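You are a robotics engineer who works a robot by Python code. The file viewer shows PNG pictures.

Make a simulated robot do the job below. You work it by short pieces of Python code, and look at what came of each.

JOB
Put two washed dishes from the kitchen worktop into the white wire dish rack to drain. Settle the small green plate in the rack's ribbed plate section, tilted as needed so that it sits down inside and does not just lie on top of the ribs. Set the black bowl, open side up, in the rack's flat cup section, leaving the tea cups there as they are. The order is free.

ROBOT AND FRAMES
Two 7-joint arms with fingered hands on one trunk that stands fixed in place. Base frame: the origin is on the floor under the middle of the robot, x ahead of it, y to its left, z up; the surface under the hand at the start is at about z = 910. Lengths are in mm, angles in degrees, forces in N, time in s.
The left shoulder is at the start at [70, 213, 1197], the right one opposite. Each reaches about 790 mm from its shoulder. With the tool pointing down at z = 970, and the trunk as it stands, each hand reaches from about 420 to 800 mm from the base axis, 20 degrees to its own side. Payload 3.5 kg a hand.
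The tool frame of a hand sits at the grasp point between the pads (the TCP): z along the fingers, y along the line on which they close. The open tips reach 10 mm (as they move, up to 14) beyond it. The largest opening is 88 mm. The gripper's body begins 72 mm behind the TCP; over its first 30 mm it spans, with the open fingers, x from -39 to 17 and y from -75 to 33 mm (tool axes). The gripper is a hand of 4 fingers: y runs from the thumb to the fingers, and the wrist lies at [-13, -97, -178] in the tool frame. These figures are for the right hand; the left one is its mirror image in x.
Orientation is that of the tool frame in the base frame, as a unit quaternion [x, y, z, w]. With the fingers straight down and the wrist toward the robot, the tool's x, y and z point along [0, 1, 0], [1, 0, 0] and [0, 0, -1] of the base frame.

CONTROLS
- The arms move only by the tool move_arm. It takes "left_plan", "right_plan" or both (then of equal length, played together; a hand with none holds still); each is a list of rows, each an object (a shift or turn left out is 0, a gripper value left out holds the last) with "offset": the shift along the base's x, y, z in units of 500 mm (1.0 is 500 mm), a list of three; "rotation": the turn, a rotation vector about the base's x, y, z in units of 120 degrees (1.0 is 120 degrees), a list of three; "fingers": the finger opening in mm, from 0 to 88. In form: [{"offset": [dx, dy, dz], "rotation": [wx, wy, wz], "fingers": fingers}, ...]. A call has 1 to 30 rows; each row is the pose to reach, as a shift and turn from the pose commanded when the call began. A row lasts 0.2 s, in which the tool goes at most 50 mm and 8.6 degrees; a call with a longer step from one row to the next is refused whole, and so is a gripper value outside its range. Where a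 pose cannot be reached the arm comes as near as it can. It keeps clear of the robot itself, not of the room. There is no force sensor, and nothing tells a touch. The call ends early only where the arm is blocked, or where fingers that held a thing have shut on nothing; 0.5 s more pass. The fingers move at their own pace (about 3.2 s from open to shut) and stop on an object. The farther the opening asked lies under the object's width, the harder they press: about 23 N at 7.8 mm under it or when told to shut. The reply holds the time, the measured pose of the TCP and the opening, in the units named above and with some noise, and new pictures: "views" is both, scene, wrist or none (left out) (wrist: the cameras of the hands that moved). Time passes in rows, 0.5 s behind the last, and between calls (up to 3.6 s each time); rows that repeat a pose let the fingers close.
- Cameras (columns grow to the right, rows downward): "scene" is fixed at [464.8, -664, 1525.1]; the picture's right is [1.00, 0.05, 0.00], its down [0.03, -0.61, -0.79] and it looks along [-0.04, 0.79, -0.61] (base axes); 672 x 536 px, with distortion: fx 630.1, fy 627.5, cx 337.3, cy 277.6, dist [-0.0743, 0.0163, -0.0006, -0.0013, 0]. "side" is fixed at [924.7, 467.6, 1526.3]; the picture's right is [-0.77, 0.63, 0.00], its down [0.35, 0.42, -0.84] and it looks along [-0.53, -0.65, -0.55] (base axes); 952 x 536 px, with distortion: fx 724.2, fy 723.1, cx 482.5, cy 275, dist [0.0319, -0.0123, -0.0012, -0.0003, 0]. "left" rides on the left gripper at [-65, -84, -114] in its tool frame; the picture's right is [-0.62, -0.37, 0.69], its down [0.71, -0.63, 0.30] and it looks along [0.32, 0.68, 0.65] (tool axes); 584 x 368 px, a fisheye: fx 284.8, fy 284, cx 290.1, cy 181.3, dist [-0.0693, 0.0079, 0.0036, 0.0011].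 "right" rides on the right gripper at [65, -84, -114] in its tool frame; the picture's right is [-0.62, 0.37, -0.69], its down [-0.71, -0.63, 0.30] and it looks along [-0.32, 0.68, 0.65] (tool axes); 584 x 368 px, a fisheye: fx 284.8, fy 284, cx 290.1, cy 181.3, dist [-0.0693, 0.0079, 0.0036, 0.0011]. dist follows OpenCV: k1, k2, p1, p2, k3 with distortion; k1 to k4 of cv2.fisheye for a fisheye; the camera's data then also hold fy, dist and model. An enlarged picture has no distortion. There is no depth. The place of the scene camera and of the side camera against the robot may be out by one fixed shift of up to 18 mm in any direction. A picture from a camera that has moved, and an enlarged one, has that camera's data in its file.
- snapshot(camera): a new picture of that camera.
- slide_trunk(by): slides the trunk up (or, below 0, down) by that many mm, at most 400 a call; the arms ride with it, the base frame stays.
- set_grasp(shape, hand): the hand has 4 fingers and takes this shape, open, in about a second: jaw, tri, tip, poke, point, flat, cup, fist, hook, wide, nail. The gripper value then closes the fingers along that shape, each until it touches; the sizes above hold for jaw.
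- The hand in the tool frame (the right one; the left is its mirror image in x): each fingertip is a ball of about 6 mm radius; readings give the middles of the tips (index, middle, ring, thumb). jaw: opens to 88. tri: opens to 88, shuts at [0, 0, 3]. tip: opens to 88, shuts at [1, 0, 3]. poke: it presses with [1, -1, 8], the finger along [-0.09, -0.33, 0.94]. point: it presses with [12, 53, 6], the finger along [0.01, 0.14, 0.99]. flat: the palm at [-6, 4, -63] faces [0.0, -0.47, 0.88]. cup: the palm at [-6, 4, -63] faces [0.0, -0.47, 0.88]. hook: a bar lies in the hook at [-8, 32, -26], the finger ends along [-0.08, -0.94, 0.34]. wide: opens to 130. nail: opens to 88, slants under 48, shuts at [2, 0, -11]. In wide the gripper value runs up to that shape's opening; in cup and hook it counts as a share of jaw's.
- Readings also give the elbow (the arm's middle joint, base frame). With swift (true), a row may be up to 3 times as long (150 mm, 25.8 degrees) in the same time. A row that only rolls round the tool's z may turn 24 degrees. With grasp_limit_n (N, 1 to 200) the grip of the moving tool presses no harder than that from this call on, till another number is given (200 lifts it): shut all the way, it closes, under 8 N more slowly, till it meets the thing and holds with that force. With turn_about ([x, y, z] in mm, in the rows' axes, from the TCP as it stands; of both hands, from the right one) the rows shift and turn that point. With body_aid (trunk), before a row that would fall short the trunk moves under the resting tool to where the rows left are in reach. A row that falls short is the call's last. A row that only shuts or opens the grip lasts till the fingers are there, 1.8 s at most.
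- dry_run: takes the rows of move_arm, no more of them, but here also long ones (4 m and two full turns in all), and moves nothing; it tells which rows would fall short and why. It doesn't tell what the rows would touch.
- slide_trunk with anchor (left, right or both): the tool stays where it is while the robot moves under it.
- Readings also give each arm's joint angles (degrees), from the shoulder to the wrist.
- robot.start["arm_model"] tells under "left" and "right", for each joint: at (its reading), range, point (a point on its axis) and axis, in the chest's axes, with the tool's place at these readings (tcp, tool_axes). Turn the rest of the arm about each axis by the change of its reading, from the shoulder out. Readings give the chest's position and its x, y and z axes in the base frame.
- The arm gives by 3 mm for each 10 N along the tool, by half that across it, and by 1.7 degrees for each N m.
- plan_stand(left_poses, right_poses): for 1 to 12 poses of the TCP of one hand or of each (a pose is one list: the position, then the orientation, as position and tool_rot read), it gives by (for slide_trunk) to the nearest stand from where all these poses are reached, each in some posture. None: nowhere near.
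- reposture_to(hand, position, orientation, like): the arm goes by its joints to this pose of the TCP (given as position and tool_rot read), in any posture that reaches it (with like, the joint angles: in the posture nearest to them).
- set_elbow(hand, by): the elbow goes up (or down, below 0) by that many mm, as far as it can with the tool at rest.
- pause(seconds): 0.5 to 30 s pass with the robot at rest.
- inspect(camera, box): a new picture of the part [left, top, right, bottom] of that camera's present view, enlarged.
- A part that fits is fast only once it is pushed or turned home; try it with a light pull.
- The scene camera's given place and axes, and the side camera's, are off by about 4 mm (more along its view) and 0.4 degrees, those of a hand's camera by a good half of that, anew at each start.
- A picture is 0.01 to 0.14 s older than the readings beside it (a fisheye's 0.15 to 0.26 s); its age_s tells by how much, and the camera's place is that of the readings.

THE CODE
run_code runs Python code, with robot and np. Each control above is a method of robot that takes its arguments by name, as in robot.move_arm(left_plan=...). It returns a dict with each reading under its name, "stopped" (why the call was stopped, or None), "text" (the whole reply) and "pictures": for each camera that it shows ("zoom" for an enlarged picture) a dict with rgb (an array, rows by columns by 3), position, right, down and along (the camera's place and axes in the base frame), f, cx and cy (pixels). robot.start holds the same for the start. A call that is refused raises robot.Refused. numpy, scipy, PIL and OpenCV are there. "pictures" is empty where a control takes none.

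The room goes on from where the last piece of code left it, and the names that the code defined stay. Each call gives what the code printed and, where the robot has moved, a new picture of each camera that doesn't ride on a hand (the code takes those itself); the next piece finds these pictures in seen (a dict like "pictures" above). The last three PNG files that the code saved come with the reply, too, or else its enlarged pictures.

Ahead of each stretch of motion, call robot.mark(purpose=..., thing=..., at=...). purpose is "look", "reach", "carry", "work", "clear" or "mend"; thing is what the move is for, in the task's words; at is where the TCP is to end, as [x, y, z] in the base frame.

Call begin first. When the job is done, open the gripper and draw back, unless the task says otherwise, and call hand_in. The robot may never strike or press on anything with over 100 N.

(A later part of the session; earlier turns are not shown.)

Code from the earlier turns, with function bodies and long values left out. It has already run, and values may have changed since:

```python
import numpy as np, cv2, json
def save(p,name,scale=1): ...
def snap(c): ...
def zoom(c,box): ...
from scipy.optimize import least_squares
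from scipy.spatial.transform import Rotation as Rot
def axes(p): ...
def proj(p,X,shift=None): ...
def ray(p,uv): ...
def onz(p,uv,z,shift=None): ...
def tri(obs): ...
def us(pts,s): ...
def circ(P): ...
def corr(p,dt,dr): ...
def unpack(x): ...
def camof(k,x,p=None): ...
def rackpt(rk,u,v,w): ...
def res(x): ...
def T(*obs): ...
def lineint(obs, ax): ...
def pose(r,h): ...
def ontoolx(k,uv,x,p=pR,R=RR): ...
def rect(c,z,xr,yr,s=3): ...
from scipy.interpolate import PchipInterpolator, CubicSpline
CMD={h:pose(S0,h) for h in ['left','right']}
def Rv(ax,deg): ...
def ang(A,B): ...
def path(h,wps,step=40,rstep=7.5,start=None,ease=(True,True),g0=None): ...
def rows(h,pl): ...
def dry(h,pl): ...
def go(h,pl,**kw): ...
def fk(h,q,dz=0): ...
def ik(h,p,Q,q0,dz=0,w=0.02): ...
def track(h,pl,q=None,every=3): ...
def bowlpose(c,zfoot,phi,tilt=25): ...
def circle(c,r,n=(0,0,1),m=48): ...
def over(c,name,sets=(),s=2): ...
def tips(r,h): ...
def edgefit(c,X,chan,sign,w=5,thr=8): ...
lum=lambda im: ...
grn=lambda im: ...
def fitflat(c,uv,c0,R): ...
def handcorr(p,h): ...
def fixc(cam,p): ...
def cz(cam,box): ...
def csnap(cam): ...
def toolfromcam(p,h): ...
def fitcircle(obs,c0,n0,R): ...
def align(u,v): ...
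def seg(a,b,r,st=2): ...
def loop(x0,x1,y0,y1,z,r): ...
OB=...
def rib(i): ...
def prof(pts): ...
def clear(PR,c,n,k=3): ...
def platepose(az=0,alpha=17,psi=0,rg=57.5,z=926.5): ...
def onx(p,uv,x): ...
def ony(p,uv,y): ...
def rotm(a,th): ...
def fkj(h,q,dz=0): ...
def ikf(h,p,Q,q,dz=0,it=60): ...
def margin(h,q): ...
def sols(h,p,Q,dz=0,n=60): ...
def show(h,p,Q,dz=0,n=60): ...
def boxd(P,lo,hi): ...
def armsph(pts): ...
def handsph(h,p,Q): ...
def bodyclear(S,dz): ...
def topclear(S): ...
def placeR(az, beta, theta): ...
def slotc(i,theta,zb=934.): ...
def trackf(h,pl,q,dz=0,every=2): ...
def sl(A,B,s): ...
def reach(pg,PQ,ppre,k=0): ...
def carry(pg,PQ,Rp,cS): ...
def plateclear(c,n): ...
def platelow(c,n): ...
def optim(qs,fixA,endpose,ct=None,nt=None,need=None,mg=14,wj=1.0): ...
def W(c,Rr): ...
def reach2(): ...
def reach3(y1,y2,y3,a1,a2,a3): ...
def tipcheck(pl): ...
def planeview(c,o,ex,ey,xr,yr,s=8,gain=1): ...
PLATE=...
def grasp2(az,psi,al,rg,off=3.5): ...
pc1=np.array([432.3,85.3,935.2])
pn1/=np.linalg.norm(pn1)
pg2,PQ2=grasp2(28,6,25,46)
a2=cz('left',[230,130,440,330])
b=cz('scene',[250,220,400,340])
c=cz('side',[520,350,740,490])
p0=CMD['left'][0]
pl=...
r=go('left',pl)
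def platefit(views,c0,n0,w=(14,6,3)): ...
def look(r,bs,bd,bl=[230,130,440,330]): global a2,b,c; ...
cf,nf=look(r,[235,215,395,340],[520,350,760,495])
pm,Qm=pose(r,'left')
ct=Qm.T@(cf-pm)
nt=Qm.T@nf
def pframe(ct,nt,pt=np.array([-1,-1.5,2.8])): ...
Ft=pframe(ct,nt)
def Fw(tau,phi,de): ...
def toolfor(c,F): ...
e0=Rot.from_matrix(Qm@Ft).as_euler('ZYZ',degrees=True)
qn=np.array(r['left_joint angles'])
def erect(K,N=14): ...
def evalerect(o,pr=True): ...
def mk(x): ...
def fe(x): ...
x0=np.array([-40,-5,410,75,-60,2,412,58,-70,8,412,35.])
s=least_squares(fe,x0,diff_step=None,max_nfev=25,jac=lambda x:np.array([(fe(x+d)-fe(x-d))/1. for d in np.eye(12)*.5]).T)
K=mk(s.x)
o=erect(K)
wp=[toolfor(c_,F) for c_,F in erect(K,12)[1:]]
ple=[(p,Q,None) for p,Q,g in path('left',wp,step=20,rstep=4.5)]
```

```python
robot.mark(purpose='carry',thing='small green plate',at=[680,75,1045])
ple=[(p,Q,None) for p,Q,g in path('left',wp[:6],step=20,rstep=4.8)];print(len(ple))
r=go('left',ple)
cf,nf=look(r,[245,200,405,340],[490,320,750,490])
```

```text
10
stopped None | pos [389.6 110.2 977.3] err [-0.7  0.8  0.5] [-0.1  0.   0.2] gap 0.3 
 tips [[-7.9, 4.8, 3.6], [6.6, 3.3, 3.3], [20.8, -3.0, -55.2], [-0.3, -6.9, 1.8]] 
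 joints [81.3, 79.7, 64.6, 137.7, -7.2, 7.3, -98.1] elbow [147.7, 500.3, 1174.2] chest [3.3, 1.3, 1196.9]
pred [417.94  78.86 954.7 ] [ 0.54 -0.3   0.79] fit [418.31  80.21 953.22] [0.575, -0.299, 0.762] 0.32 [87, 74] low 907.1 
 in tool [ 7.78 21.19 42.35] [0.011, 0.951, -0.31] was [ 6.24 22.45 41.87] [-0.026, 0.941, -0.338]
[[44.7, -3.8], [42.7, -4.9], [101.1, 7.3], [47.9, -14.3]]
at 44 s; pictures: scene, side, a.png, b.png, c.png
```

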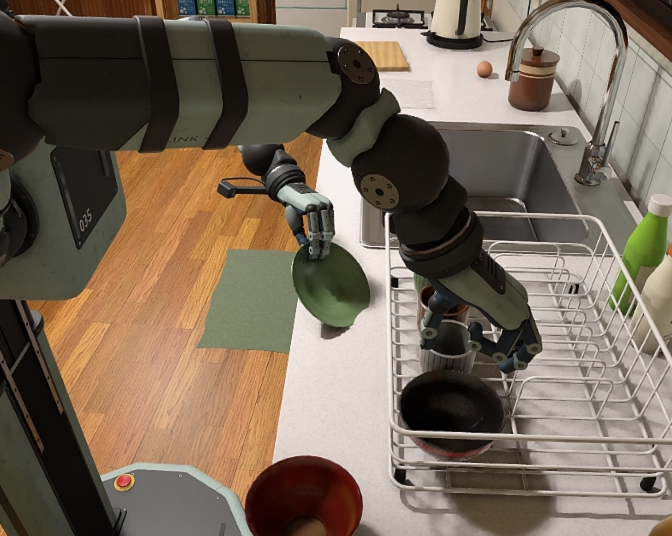

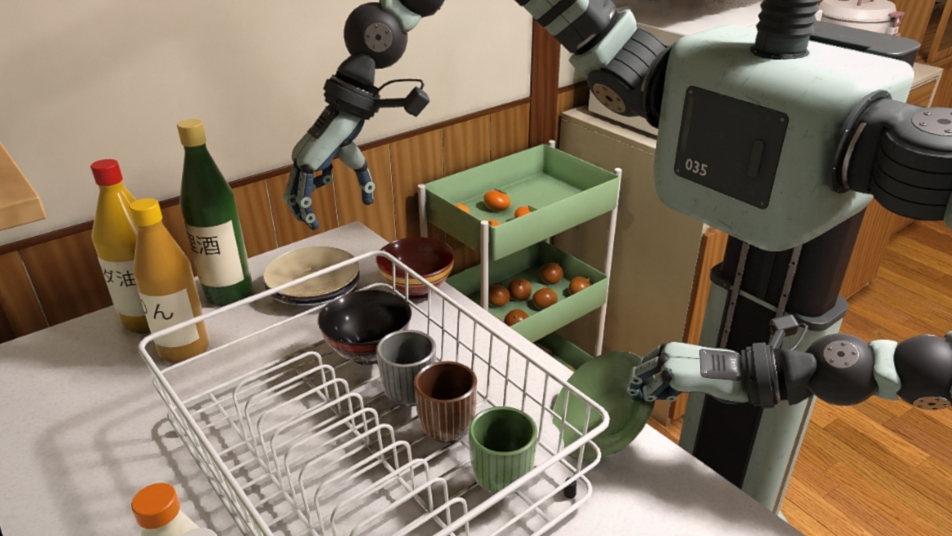

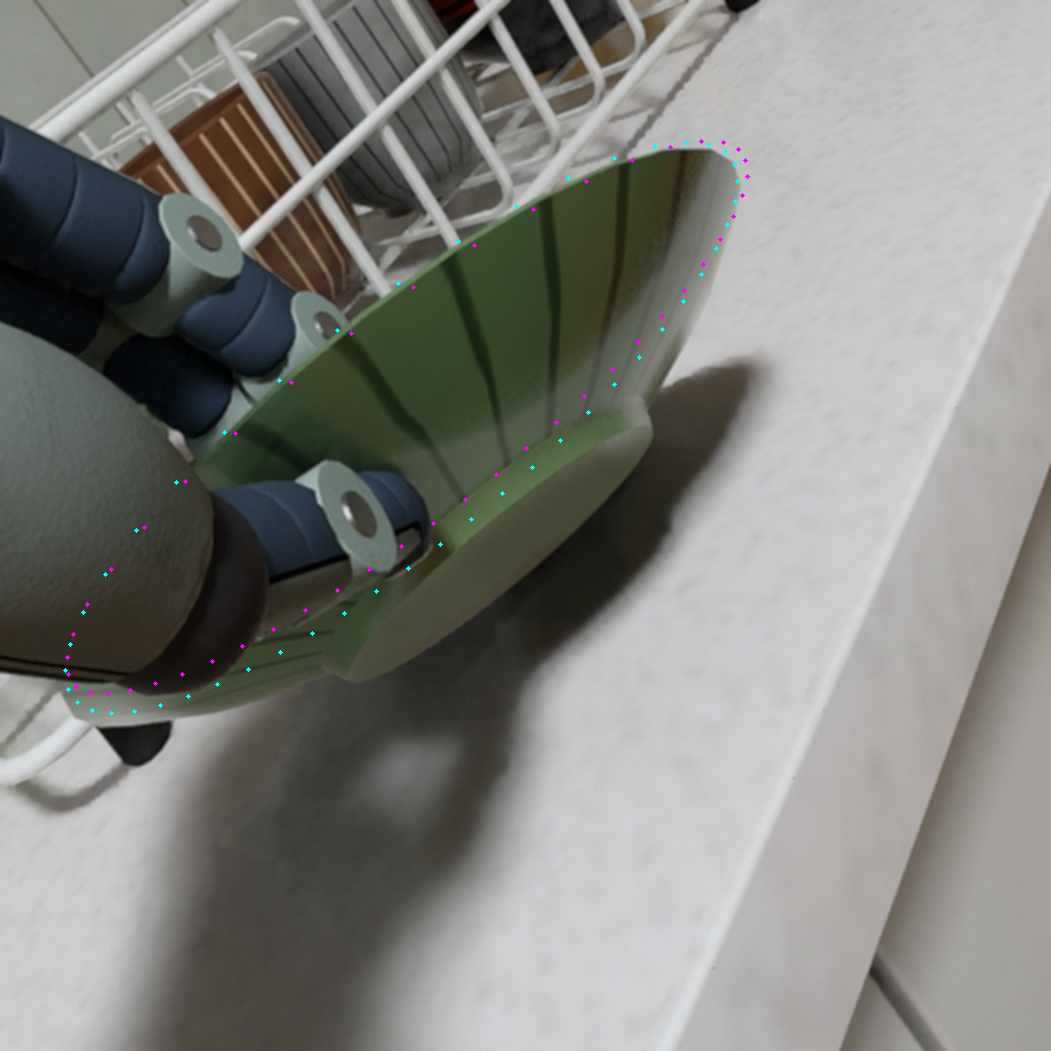

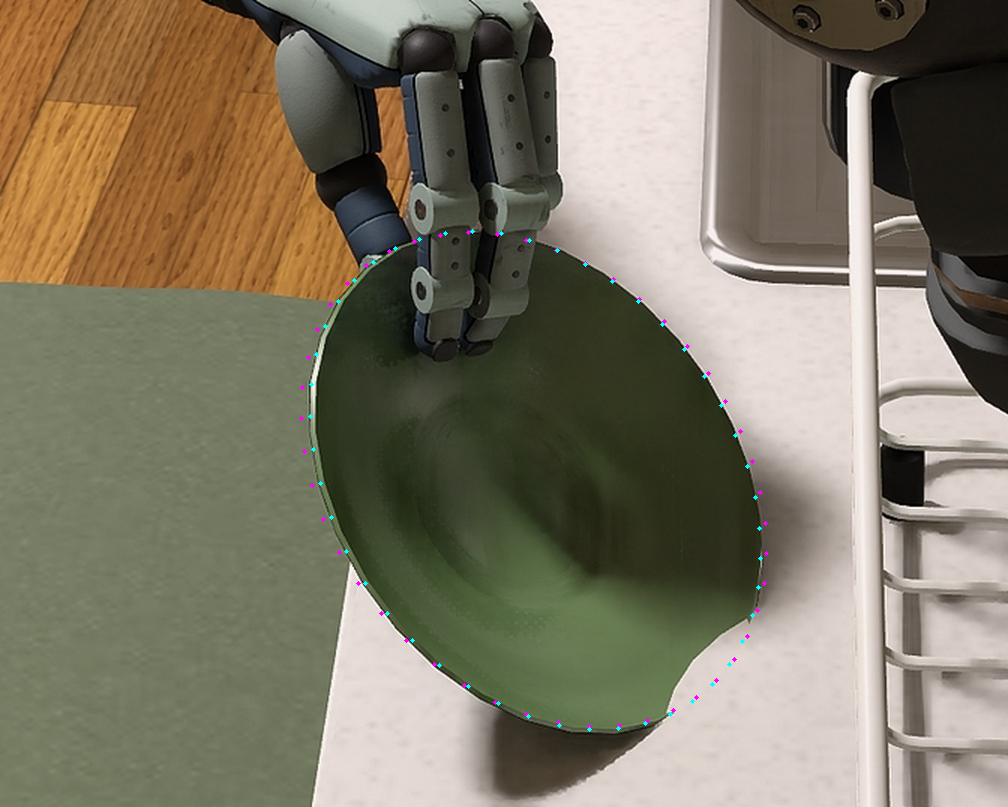

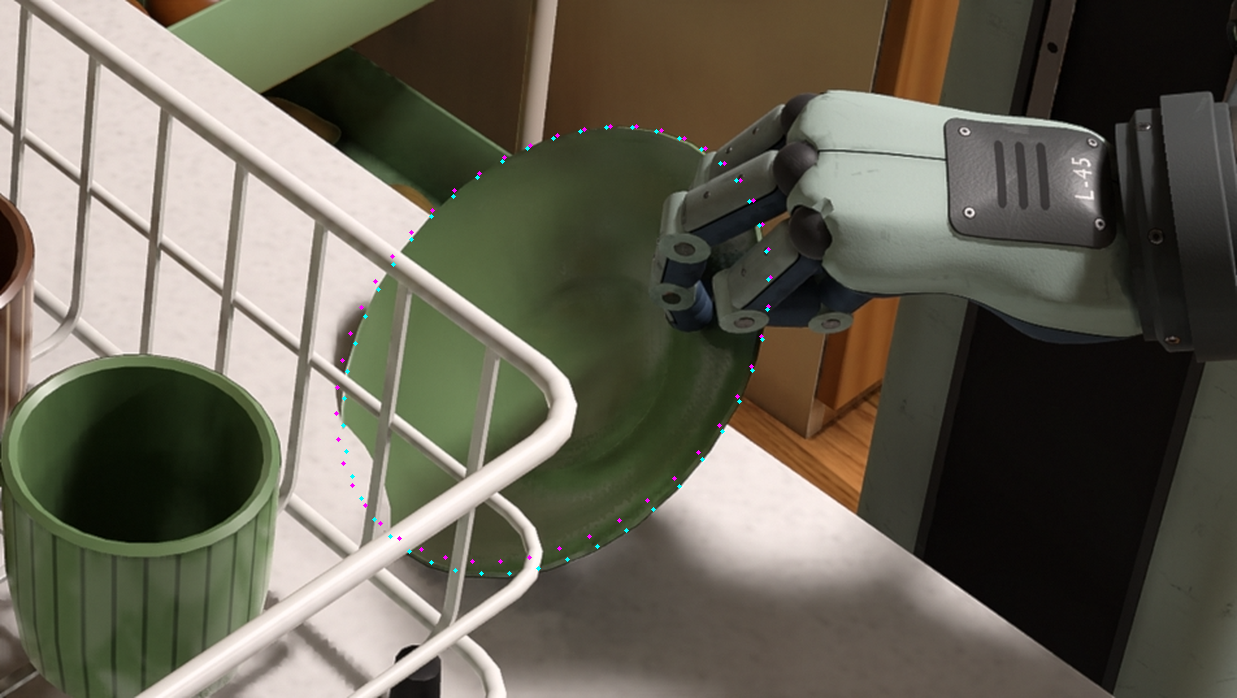

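```python
w2=[(p+[-1.5*k,0,0.6*k*k],Q) for k,(p,Q) in enumerate(wp[6:],1)]
w2[-1]=(w2[-1][0],Rv('z',-3)@w2[-1][1])
ple=[(p,Q,None) for p,Q,g in path('left',w2,step=20,rstep=5)];print(len(ple))
pm,Qm=pose(r,'left');ct=Qm.T@(cf-pm);nt=Qm.T@nf;Ft=pframe(ct,nt)
def carry2(start,ys=66):
    w=[toolfor((412,35,1085),Fw(80,-52,6)),toolfor((445,38,1130),Fw(85,-66,10)),toolfor((590,ys-12,1130),Fw(92,-86,24)),toolfor((685,ys-1,1112),Fw(94,-90,28)),toolfor((702,ys,1094),Fw(94,-90,28))]
    return [(p,Q,None) for p,Q,g in path('left',w,step=28,rstep=6,start=start)]
pc=carry2(ple[-1][:2]);print(len(pc),[round(plateclear(p+Q@ct,Q@nt)) for p,Q,g in ple+pc])
pf=(*toolfor((702,73,1000),Fw(92,-90,28)),None)
trackf('left',ple+pc+[pf],np.array(r['left_joint angles']),every=3)
t=dry('left',ple+pc[1::2]+[pc[-1],pf])['text']
```

```text
11
18 [26, 27, 27, 28, 30, 31, 32, 32, 31, 30, 30, 30, 29, 27, 31, 37, 40, 36, 27, 25, 32, 45, 54, 54, 47, 39, 31, 22, 18]
0 [391. 109. 979.] [ 83.  79.  65. 137.  -4.   7. -95.] m 7 e 0.0 elb [ 150.  497. 1176.] wr [ 301.  267. 1069.] body 126 top 81 rack 68
3 [ 398.  101. 1001.] [ 96.  73.  72. 137.  21.   9. -73.] m 7 e 0.0 elb [ 182.  487. 1201.] wr [ 329.  247. 1125.] body 134 top 111 rack 54
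6 [ 403.   81. 1025.] [109.  58.  77. 135.  43.   9. -48.] m 9 e 0.0 elb [ 243.  447. 1251.] wr [ 345.  195. 1183.] body 140 top 133 rack 49
9 [ 406.   63. 1040.] [116.  45.  78. 130.  54.   4. -39.] m 14 e 0.0 elb [ 279.  400. 1293.] wr [ 358.  150. 1217.] body 148 top 144 rack 50
12 [ 402.   54. 1069.] [120.  41.  80. 127.  56.  -4. -39.] m 17 e 0.0 elb [ 280.  387. 1314.] wr [ 362.  138. 1250.] body 148 top 172 rack 71
15 [ 404.   45. 1148.] [129.  34.  84. 112.  62. -27. -54.] m 22 e 0.0 elb [ 275.  352. 1361.] wr [ 390.  115. 1338.] body 165 top 247 rack 135
18 [ 462.   47. 1176.] [134.  21.  75.  89.  66. -39. -84.] m 18 e 0.0 elb [ 282.  291. 1390.] wr [ 453.   94. 1373.] body 213 top 272 rack 147
21 [ 544.   55. 1175.] [ 133.    9.   61.   67.   62.  -45. -108.] m 22 e 0.0 elb [ 295.  232. 1391.] wr [ 515.   86. 1373.] body 188 top 269 rack 150
24 [ 625.   65. 1167.] [ 126.   -6.   42.   38.   52.  -61. -120.] m 17 e 0.0 elb [ 319.  163. 1350.] wr [ 583.   89. 1364.] body 163 top 260 rack 164
27 [ 678.   70. 1141.] [110. -11.  17.  12.   8. -79. -89.] m 10 e 0.0 elb [ 350.  148. 1270.] wr [ 632.   93. 1338.] body 168 top 233 rack 134
28 [ 681.   70. 1137.] [109. -10.  15.  11.   0. -78. -81.] m 9 e 1.0 elb [ 352.  153. 1266.] wr [ 634.   94. 1333.] body 171 top 229 rack 130
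29 [ 681.   79. 1043.] [112.  -5.  14.  37.  -7. -56. -79.] m 18 e 0.0 elb [ 352.  178. 1283.] wr [ 635.  109. 1238.] body 178 top 136 rack 38
every row is in reach
left fingertips at the last pose, as now bent (base frame): [[675.0, 75.0, 1037.0], [689.0, 77.0, 1042.0], [685.0, 63.0, 1100.0], [681.0, 86.0, 1044.0]]
at 44 s; pictures: scene, side
```

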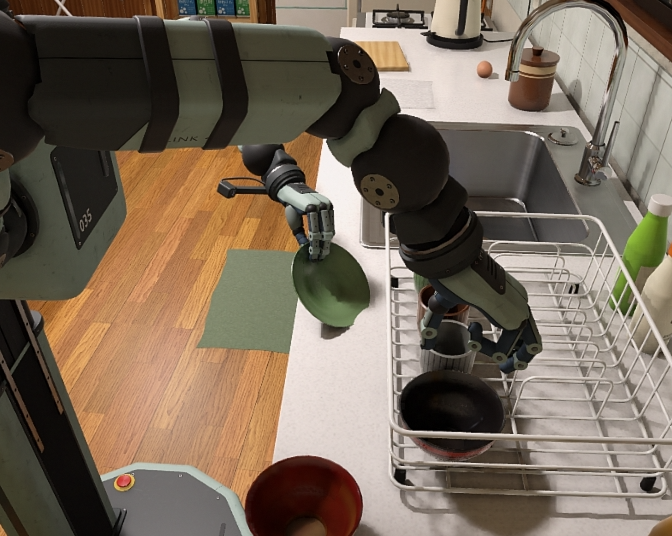

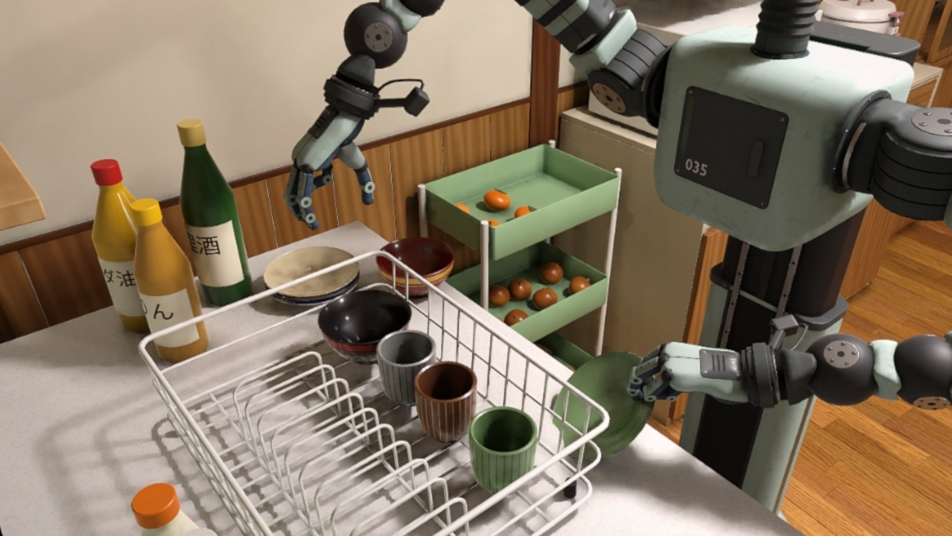

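```python
r=go('left',ple)
cf,nf=look(r,[260,190,420,340],[460,270,720,450])
```

```text
stopped None | pos [ 405.9   61.4 1041.2] err [ 0.1  0.4 -0.5] [-0.  -0.   0.1] gap 0.3 
 tips [[-7.9, 4.8, 3.6], [6.6, 3.3, 3.3], [20.8, -3.0, -55.2], [-0.3, -6.9, 1.8]] 
 joints [116.0, 43.7, 79.5, 130.5, 55.4, 3.6, -37.8] elbow [282.1, 397.1, 1293.1] chest [4.1, -1.0, 1197.4]
pred [422.62  50.43 997.57] [ 0.76 -0.58  0.28] fit [420.33  50.6  997.15] [0.778, -0.582, 0.237] 0.27 [85, 26] low 929.2 
 in tool [ 6.5  19.36 43.  ] [0.026, 0.962, -0.273] was [ 7.78 21.19 42.35] [0.011, 0.951, -0.31]
[[44.3, -3.6], [42.6, -4.6], [101.6, 5.7], [47.2, -14.2]]
at 47 s; pictures: scene, side, a.png, b.png, c.png
```

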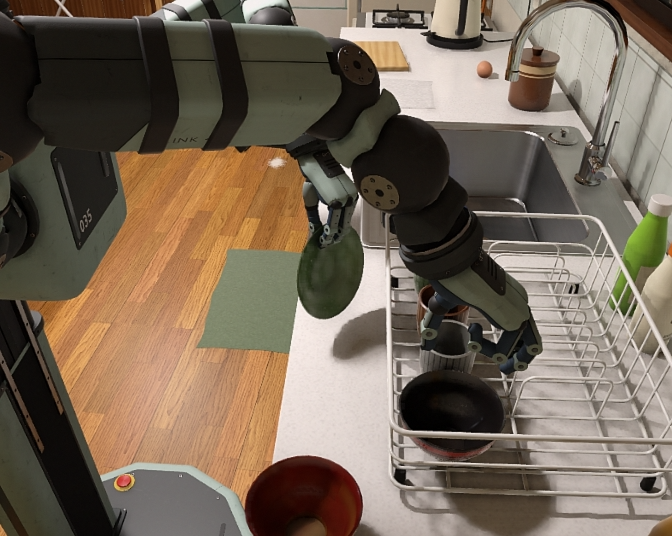

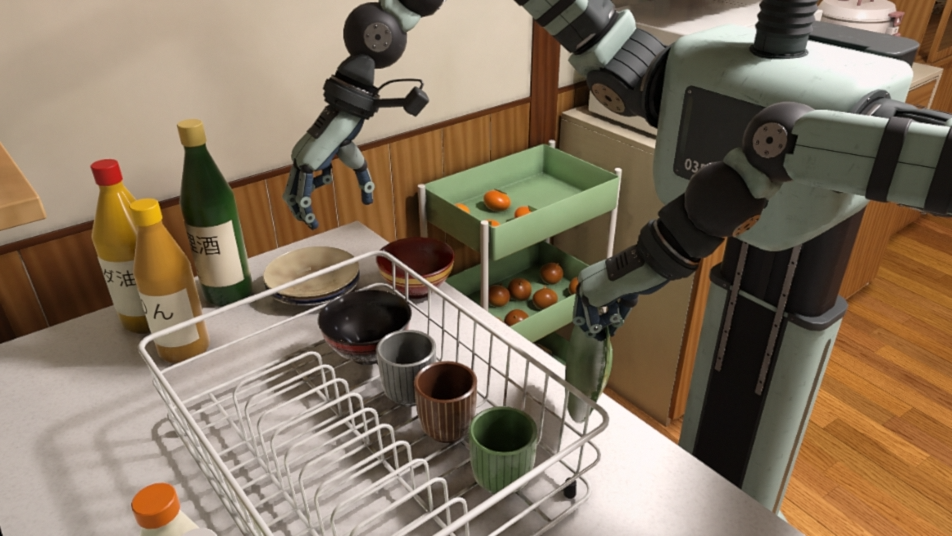

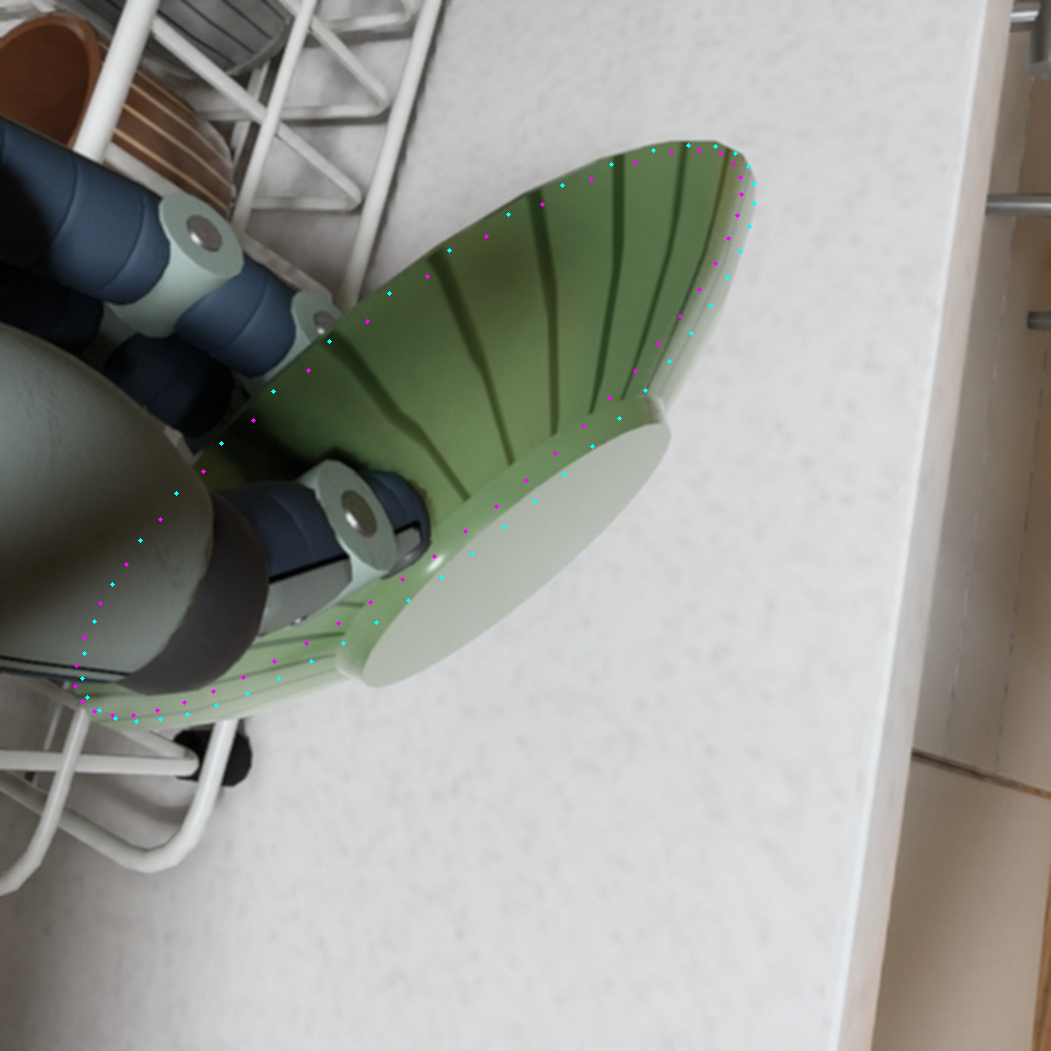

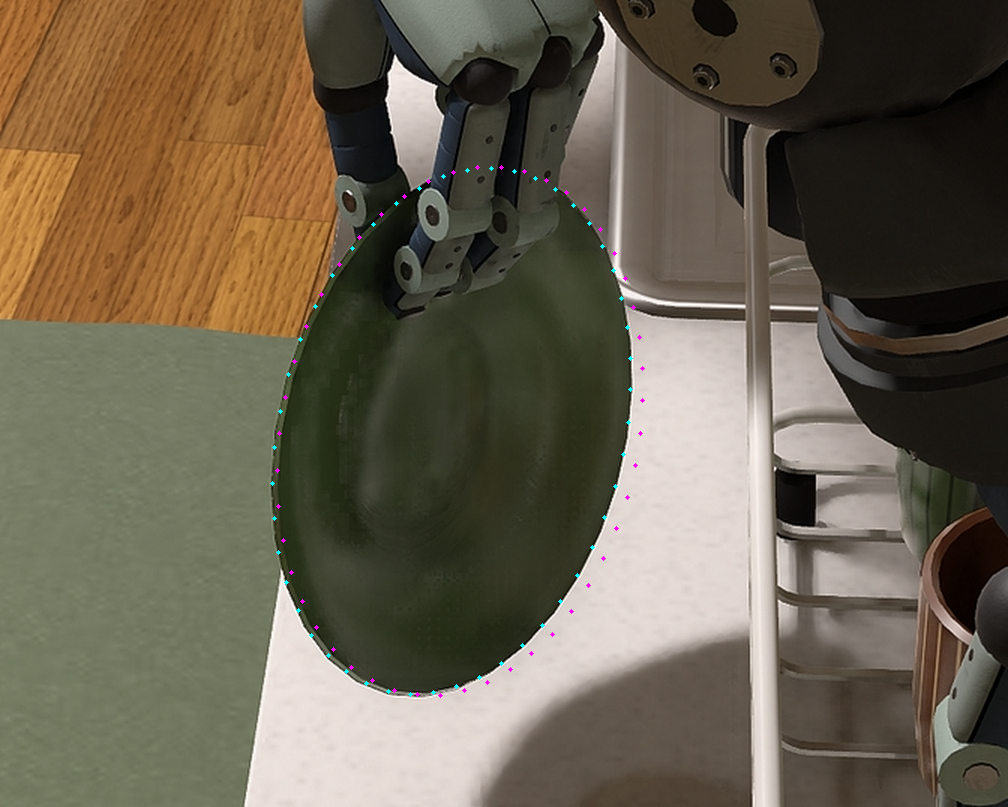

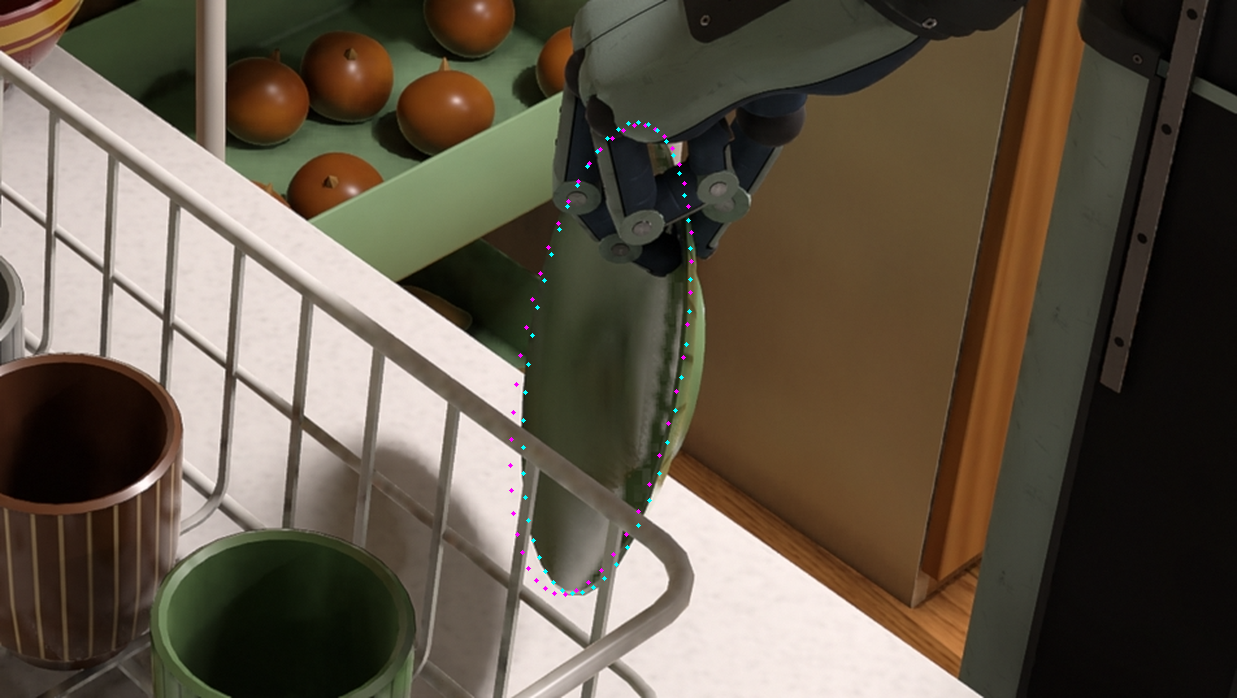

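```python
pm,Qm=pose(r,'left');ct=Qm.T@(cf-pm);nt=Qm.T@nf;Ft=pframe(ct,nt)
def slotpose(i,z,tau=94.8,de=38,x=702):
    ytop=-144.3+30.11*i-6.33+4.4;return toolfor((x,ytop-(z-1007.4)*np.tan(np.radians(4.8)),z),Fw(tau,-90,de))
for SL in [7,6]:
    hov=slotpose(SL,1092);ys=(hov[0]+hov[1]@ct)[1]
    w=[toolfor((412,38,1085),Fw(82,-52,5)),toolfor((445,36,1131),Fw(86,-66,9)),toolfor((590,ys,1131),Fw(92,-86,27)),toolfor((682,ys-1,1112),Fw(94.5,-90,37)),hov]
    pc=[(p,Q,None) for p,Q,g in path('left',w,step=27,rstep=6)]
    print(SL,len(pc),[round(plateclear(p+Q@ct,Q@nt)) for p,Q,g in pc])
    fin=[(*slotpose(SL,z),None) for z in [1045,1000,980]]
    q=trackf('left',pc,np.array(r['left_joint angles']),every=5);trackf('left',fin,q,every=1);t=dry('left',pc+fin)['text']
```

```text
7 18 [33, 31, 28, 31, 38, 41, 36, 28, 26, 32, 45, 55, 55, 46, 37, 27, 18, 14]
0 [ 405.   59. 1051.] [117.  43.  80. 129.  56.   1. -39.] m 15 e 0.0 elb [ 282.  393. 1300.] wr [ 360.  144. 1230.] body 149 top 154 rack 57
5 [ 420.   44. 1169.] [131.  30.  83. 104.  65. -32. -65.] m 19 e 0.0 elb [ 276.  334. 1373.] wr [ 408.  108. 1361.] body 184 top 267 rack 150
10 [ 542.   60. 1175.] [ 133.   14.   66.   74.   61.  -39. -107.] m 23 e 0.0 elb [ 293.  258. 1388.] wr [ 503.   96. 1370.] body 199 top 271 rack 150
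15 [ 663.   61. 1144.] [ 123.    2.   53.   48.   48.  -38. -123.] m 25 e 0.0 elb [ 327.  198. 1344.] wr [ 582.   90. 1327.] body 178 top 234 rack 136
17 [ 674.   61. 1130.] [ 121.    0.   52.   45.   46.  -38. -124.] m 23 e 0.0 elb [ 333.  192. 1333.] wr [ 591.   90. 1313.] body 177 top 220 rack 121
0 [ 674.   65. 1083.] [ 117.    4.   54.   52.   44.  -30. -124.] m 27 e 0.0 elb [ 342.  211. 1316.] wr [ 591.   94. 1266.] body 187 top 173 rack 74
1 [ 674.   69. 1038.] [ 112.    6.   55.   56.   42.  -24. -124.] m 29 e 0.0 elb [ 350.  222. 1296.] wr [ 591.   98. 1221.] body 194 top 128 rack 29
2 [ 674.   71. 1018.] [ 110.    7.   55.   56.   40.  -22. -124.] m 30 e 0.0 elb [ 353.  225. 1286.] wr [ 591.  100. 1201.] body 197 top 108 rack 10
every row is in reach
left fingertips at the last pose, as now bent (base frame): [[670.0, 68.0, 1012.0], [682.0, 69.0, 1019.0], [666.0, 54.0, 1075.0], [674.0, 78.0, 1020.0]]
6 18 [33, 31, 28, 31, 38, 41, 36, 28, 26, 32, 46, 56, 58, 46, 37, 27, 18, 14]
0 [ 405.   59. 1051.] [117.  43.  80. 129.  56.   1. -39.] m 15 e 0.0 elb [ 282.  393. 1299.] wr [ 360.  144. 1230.] body 149 top 154 rack 57
5 [ 420.   44. 1169.] [131.  30.  83. 104.  65. -32. -65.] m 19 e 0.0 elb [ 276.  335. 1372.] wr [ 408.  109. 1361.] body 183 top 267 rack 150
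10 [ 542.   33. 1175.] [ 132.   10.   66.   71.   61.  -39. -105.] m 23 e 0.0 elb [ 296.  236. 1388.] wr [ 503.   69. 1370.] body 190 top 271 rack 150
15 [ 663.   31. 1144.] [ 122.   -4.   51.   44.   47.  -40. -121.] m 19 e 0.0 elb [ 328.  171. 1339.] wr [ 582.   60. 1327.] body 167 top 234 rack 136
17 [ 674.   31. 1130.] [ 120.   -5.   50.   40.   45.  -40. -121.] m 18 e 0.0 elb [ 333.  165. 1326.] wr [ 591.   60. 1313.] body 166 top 220 rack 121
0 [ 674.   35. 1083.] [ 116.   -1.   53.   47.   44.  -31. -122.] m 22 e 0.0 elb [ 343.  184. 1311.] wr [ 591.   64. 1266.] body 176 top 173 rack 74
1 [ 674.   39. 1038.] [ 112.    1.   54.   51.   42.  -25. -121.] m 24 e 0.0 elb [ 351.  196. 1292.] wr [ 591.   68. 1221.] body 184 top 128 rack 29
2 [ 674.   41. 1018.] [ 110.    2.   54.   52.   40.  -23. -122.] m 25 e 0.0 elb [ 354.  199. 1282.] wr [ 591.   70. 1201.] body 187 top 108 rack 10
every row is in reach
left fingertips at the last pose, as now bent (base frame): [[670.0, 38.0, 1012.0], [682.0, 38.0, 1019.0], [666.0, 23.0, 1075.0], [674.0, 48.0, 1020.0]]
at 47 s; pictures: scene, side
```

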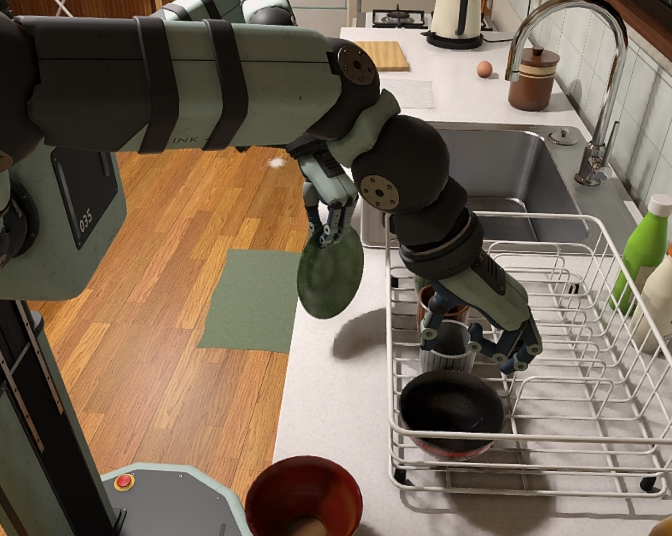

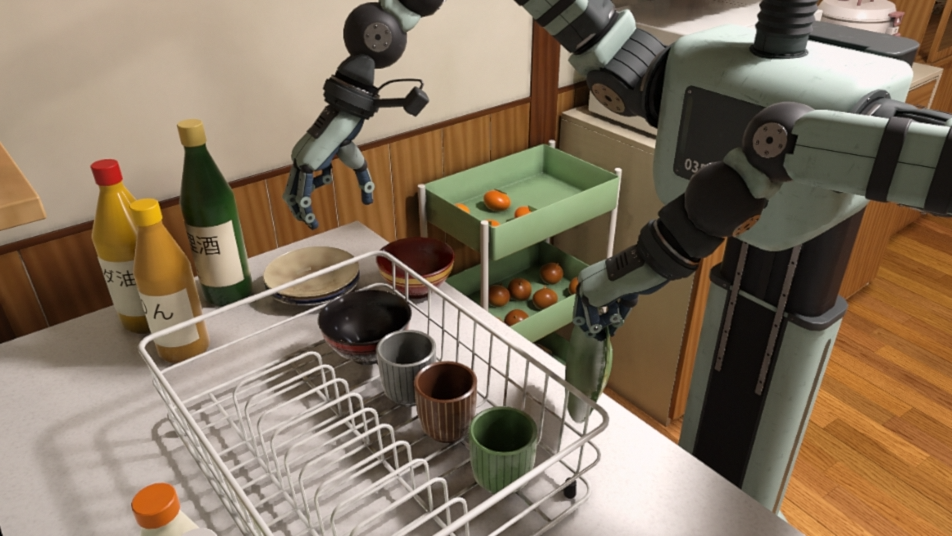

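```python
SL=6
robot.mark(purpose='carry',thing='small green plate',at=slotpose(SL,1000)[0].round(0).tolist())
r=go('left',pc)
cf,nf=look(r,[470,120,660,310],[280,310,540,500],[220,110,470,350])
```

```text
stopped None | pos [ 672.5   32.9 1128.8] err [-1.6  1.7 -1.5] [ 0.   0.3 -0.3] gap 0.0 
 tips [[-6.2, 4.7, 3.0], [6.4, 3.0, 2.9], [20.8, -3.0, -55.2], [-0.3, -6.9, 1.8]] 
 joints [121.4, -3.2, 49.7, 44.8, 43.8, -39.5, -119.4] elbow [329.0, 172.7, 1335.9] chest [5.1, -0.1, 1198.3]
pred [ 700.23   28.88 1090.32] [-0.01 -1.   -0.08] fit [ 697.2    26.4  1087.98] [-0.102, -0.994, -0.042] 0.42 [73, 106] low 1018.3 
 in tool [ 2.91 22.14 42.66] [-0.039, 0.936, -0.35] was [ 6.5  19.36 43.  ] [0.026, 0.962, -0.273]
[[44.2, -2.1], [44.1, -4.1], [102.1, 10.1], [48.6, -12.7]]
at 51 s; pictures: scene, side, a.png, b.png, c.png
```

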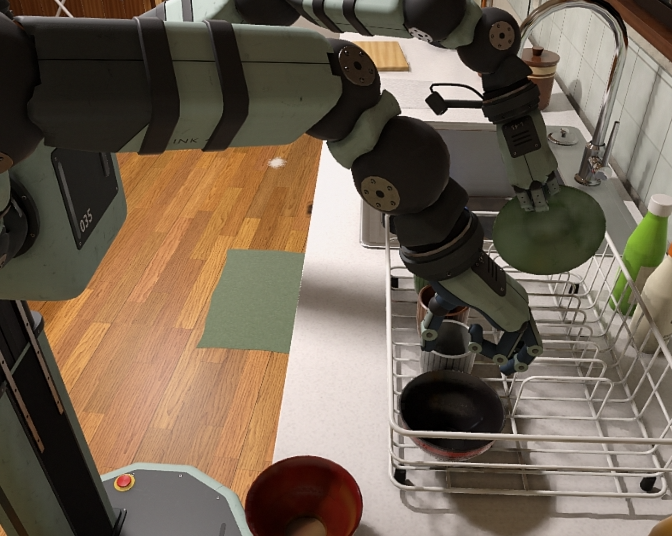

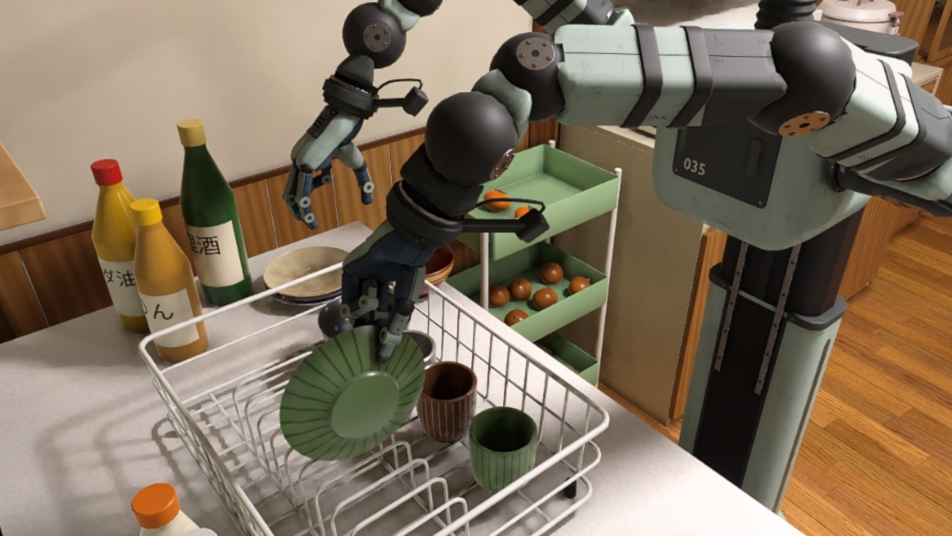

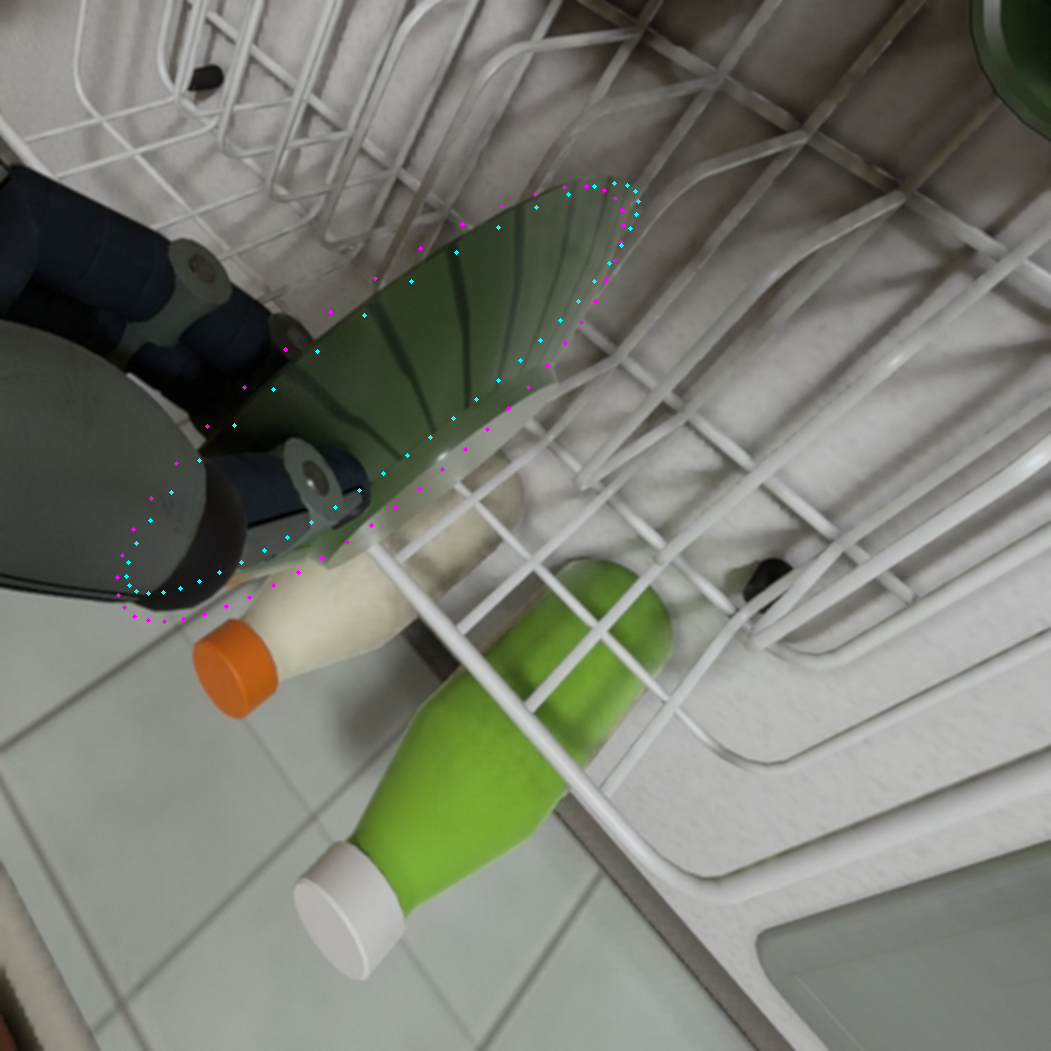

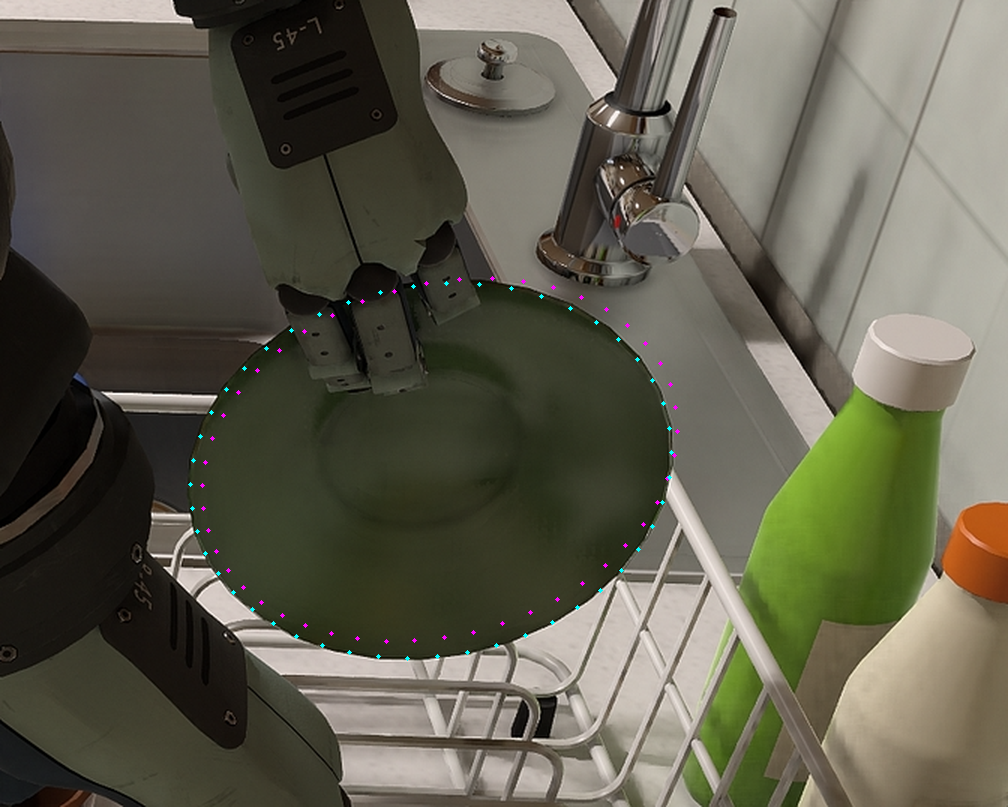

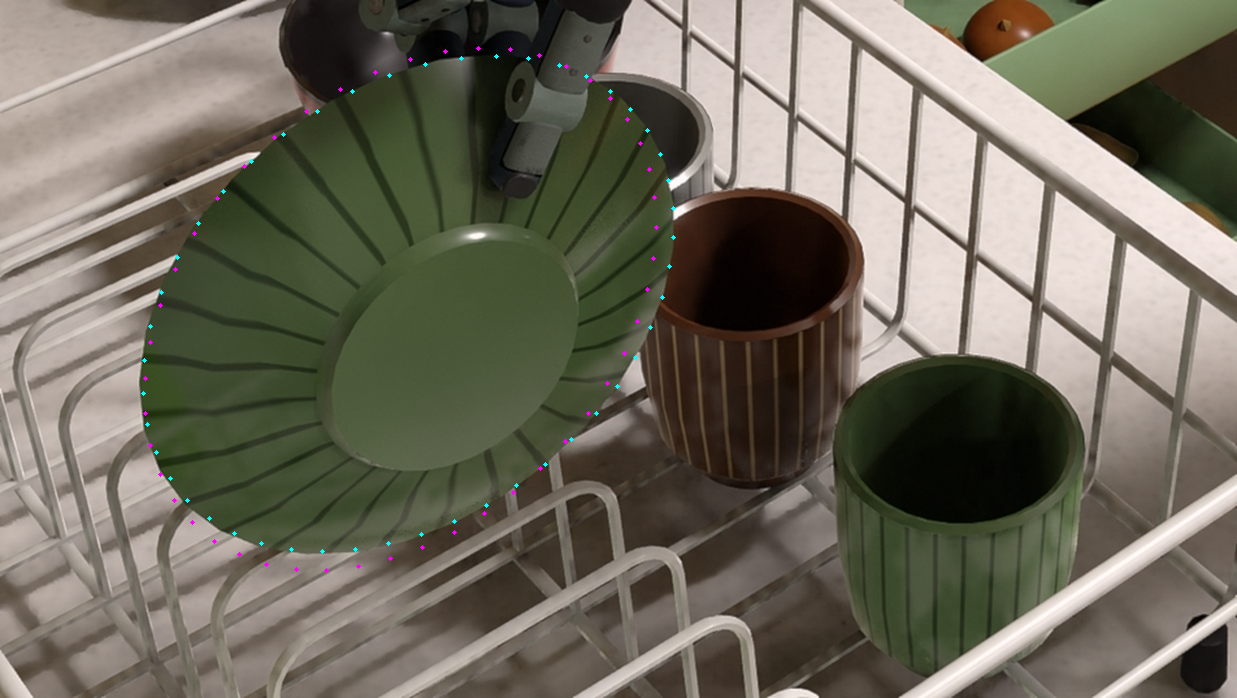

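```python
ribs=np.vstack([OB['rib%d'%i][::4,:3] for i in [SL,SL+1]])
def pp(c_,n_): return np.vstack([circle(c_,69.7,n_),circle(c_-21*n_,31,n_,24)])
a3=cz('left',[280,110,490,290]);a3['rgb']=(255*(np.asarray(a3['rgb'])/255.)**.75).astype(np.uint8)
over(a3,'a.png',[pp(cf,nf),ribs],2)
rs=csnap('right');uv=proj(rs,np.vstack([pp(cf,nf),ribs]));print(uv.min(0),uv.max(0))
box=[int(max(0,uv[:,0].min()-5)),0,int(uv[:,0].max()+5),int(uv[:,1].max()+5)]
r3=cz('right',box);over(r3,'b.png',[pp(cf,nf),ribs],2)
over(c,'c.png',[pp(cf,nf),ribs],1.3)
```

```text
[  60.71 -103.57] [181.84  58.46]
at 51 s; pictures: a.png, b.png, c.png
```

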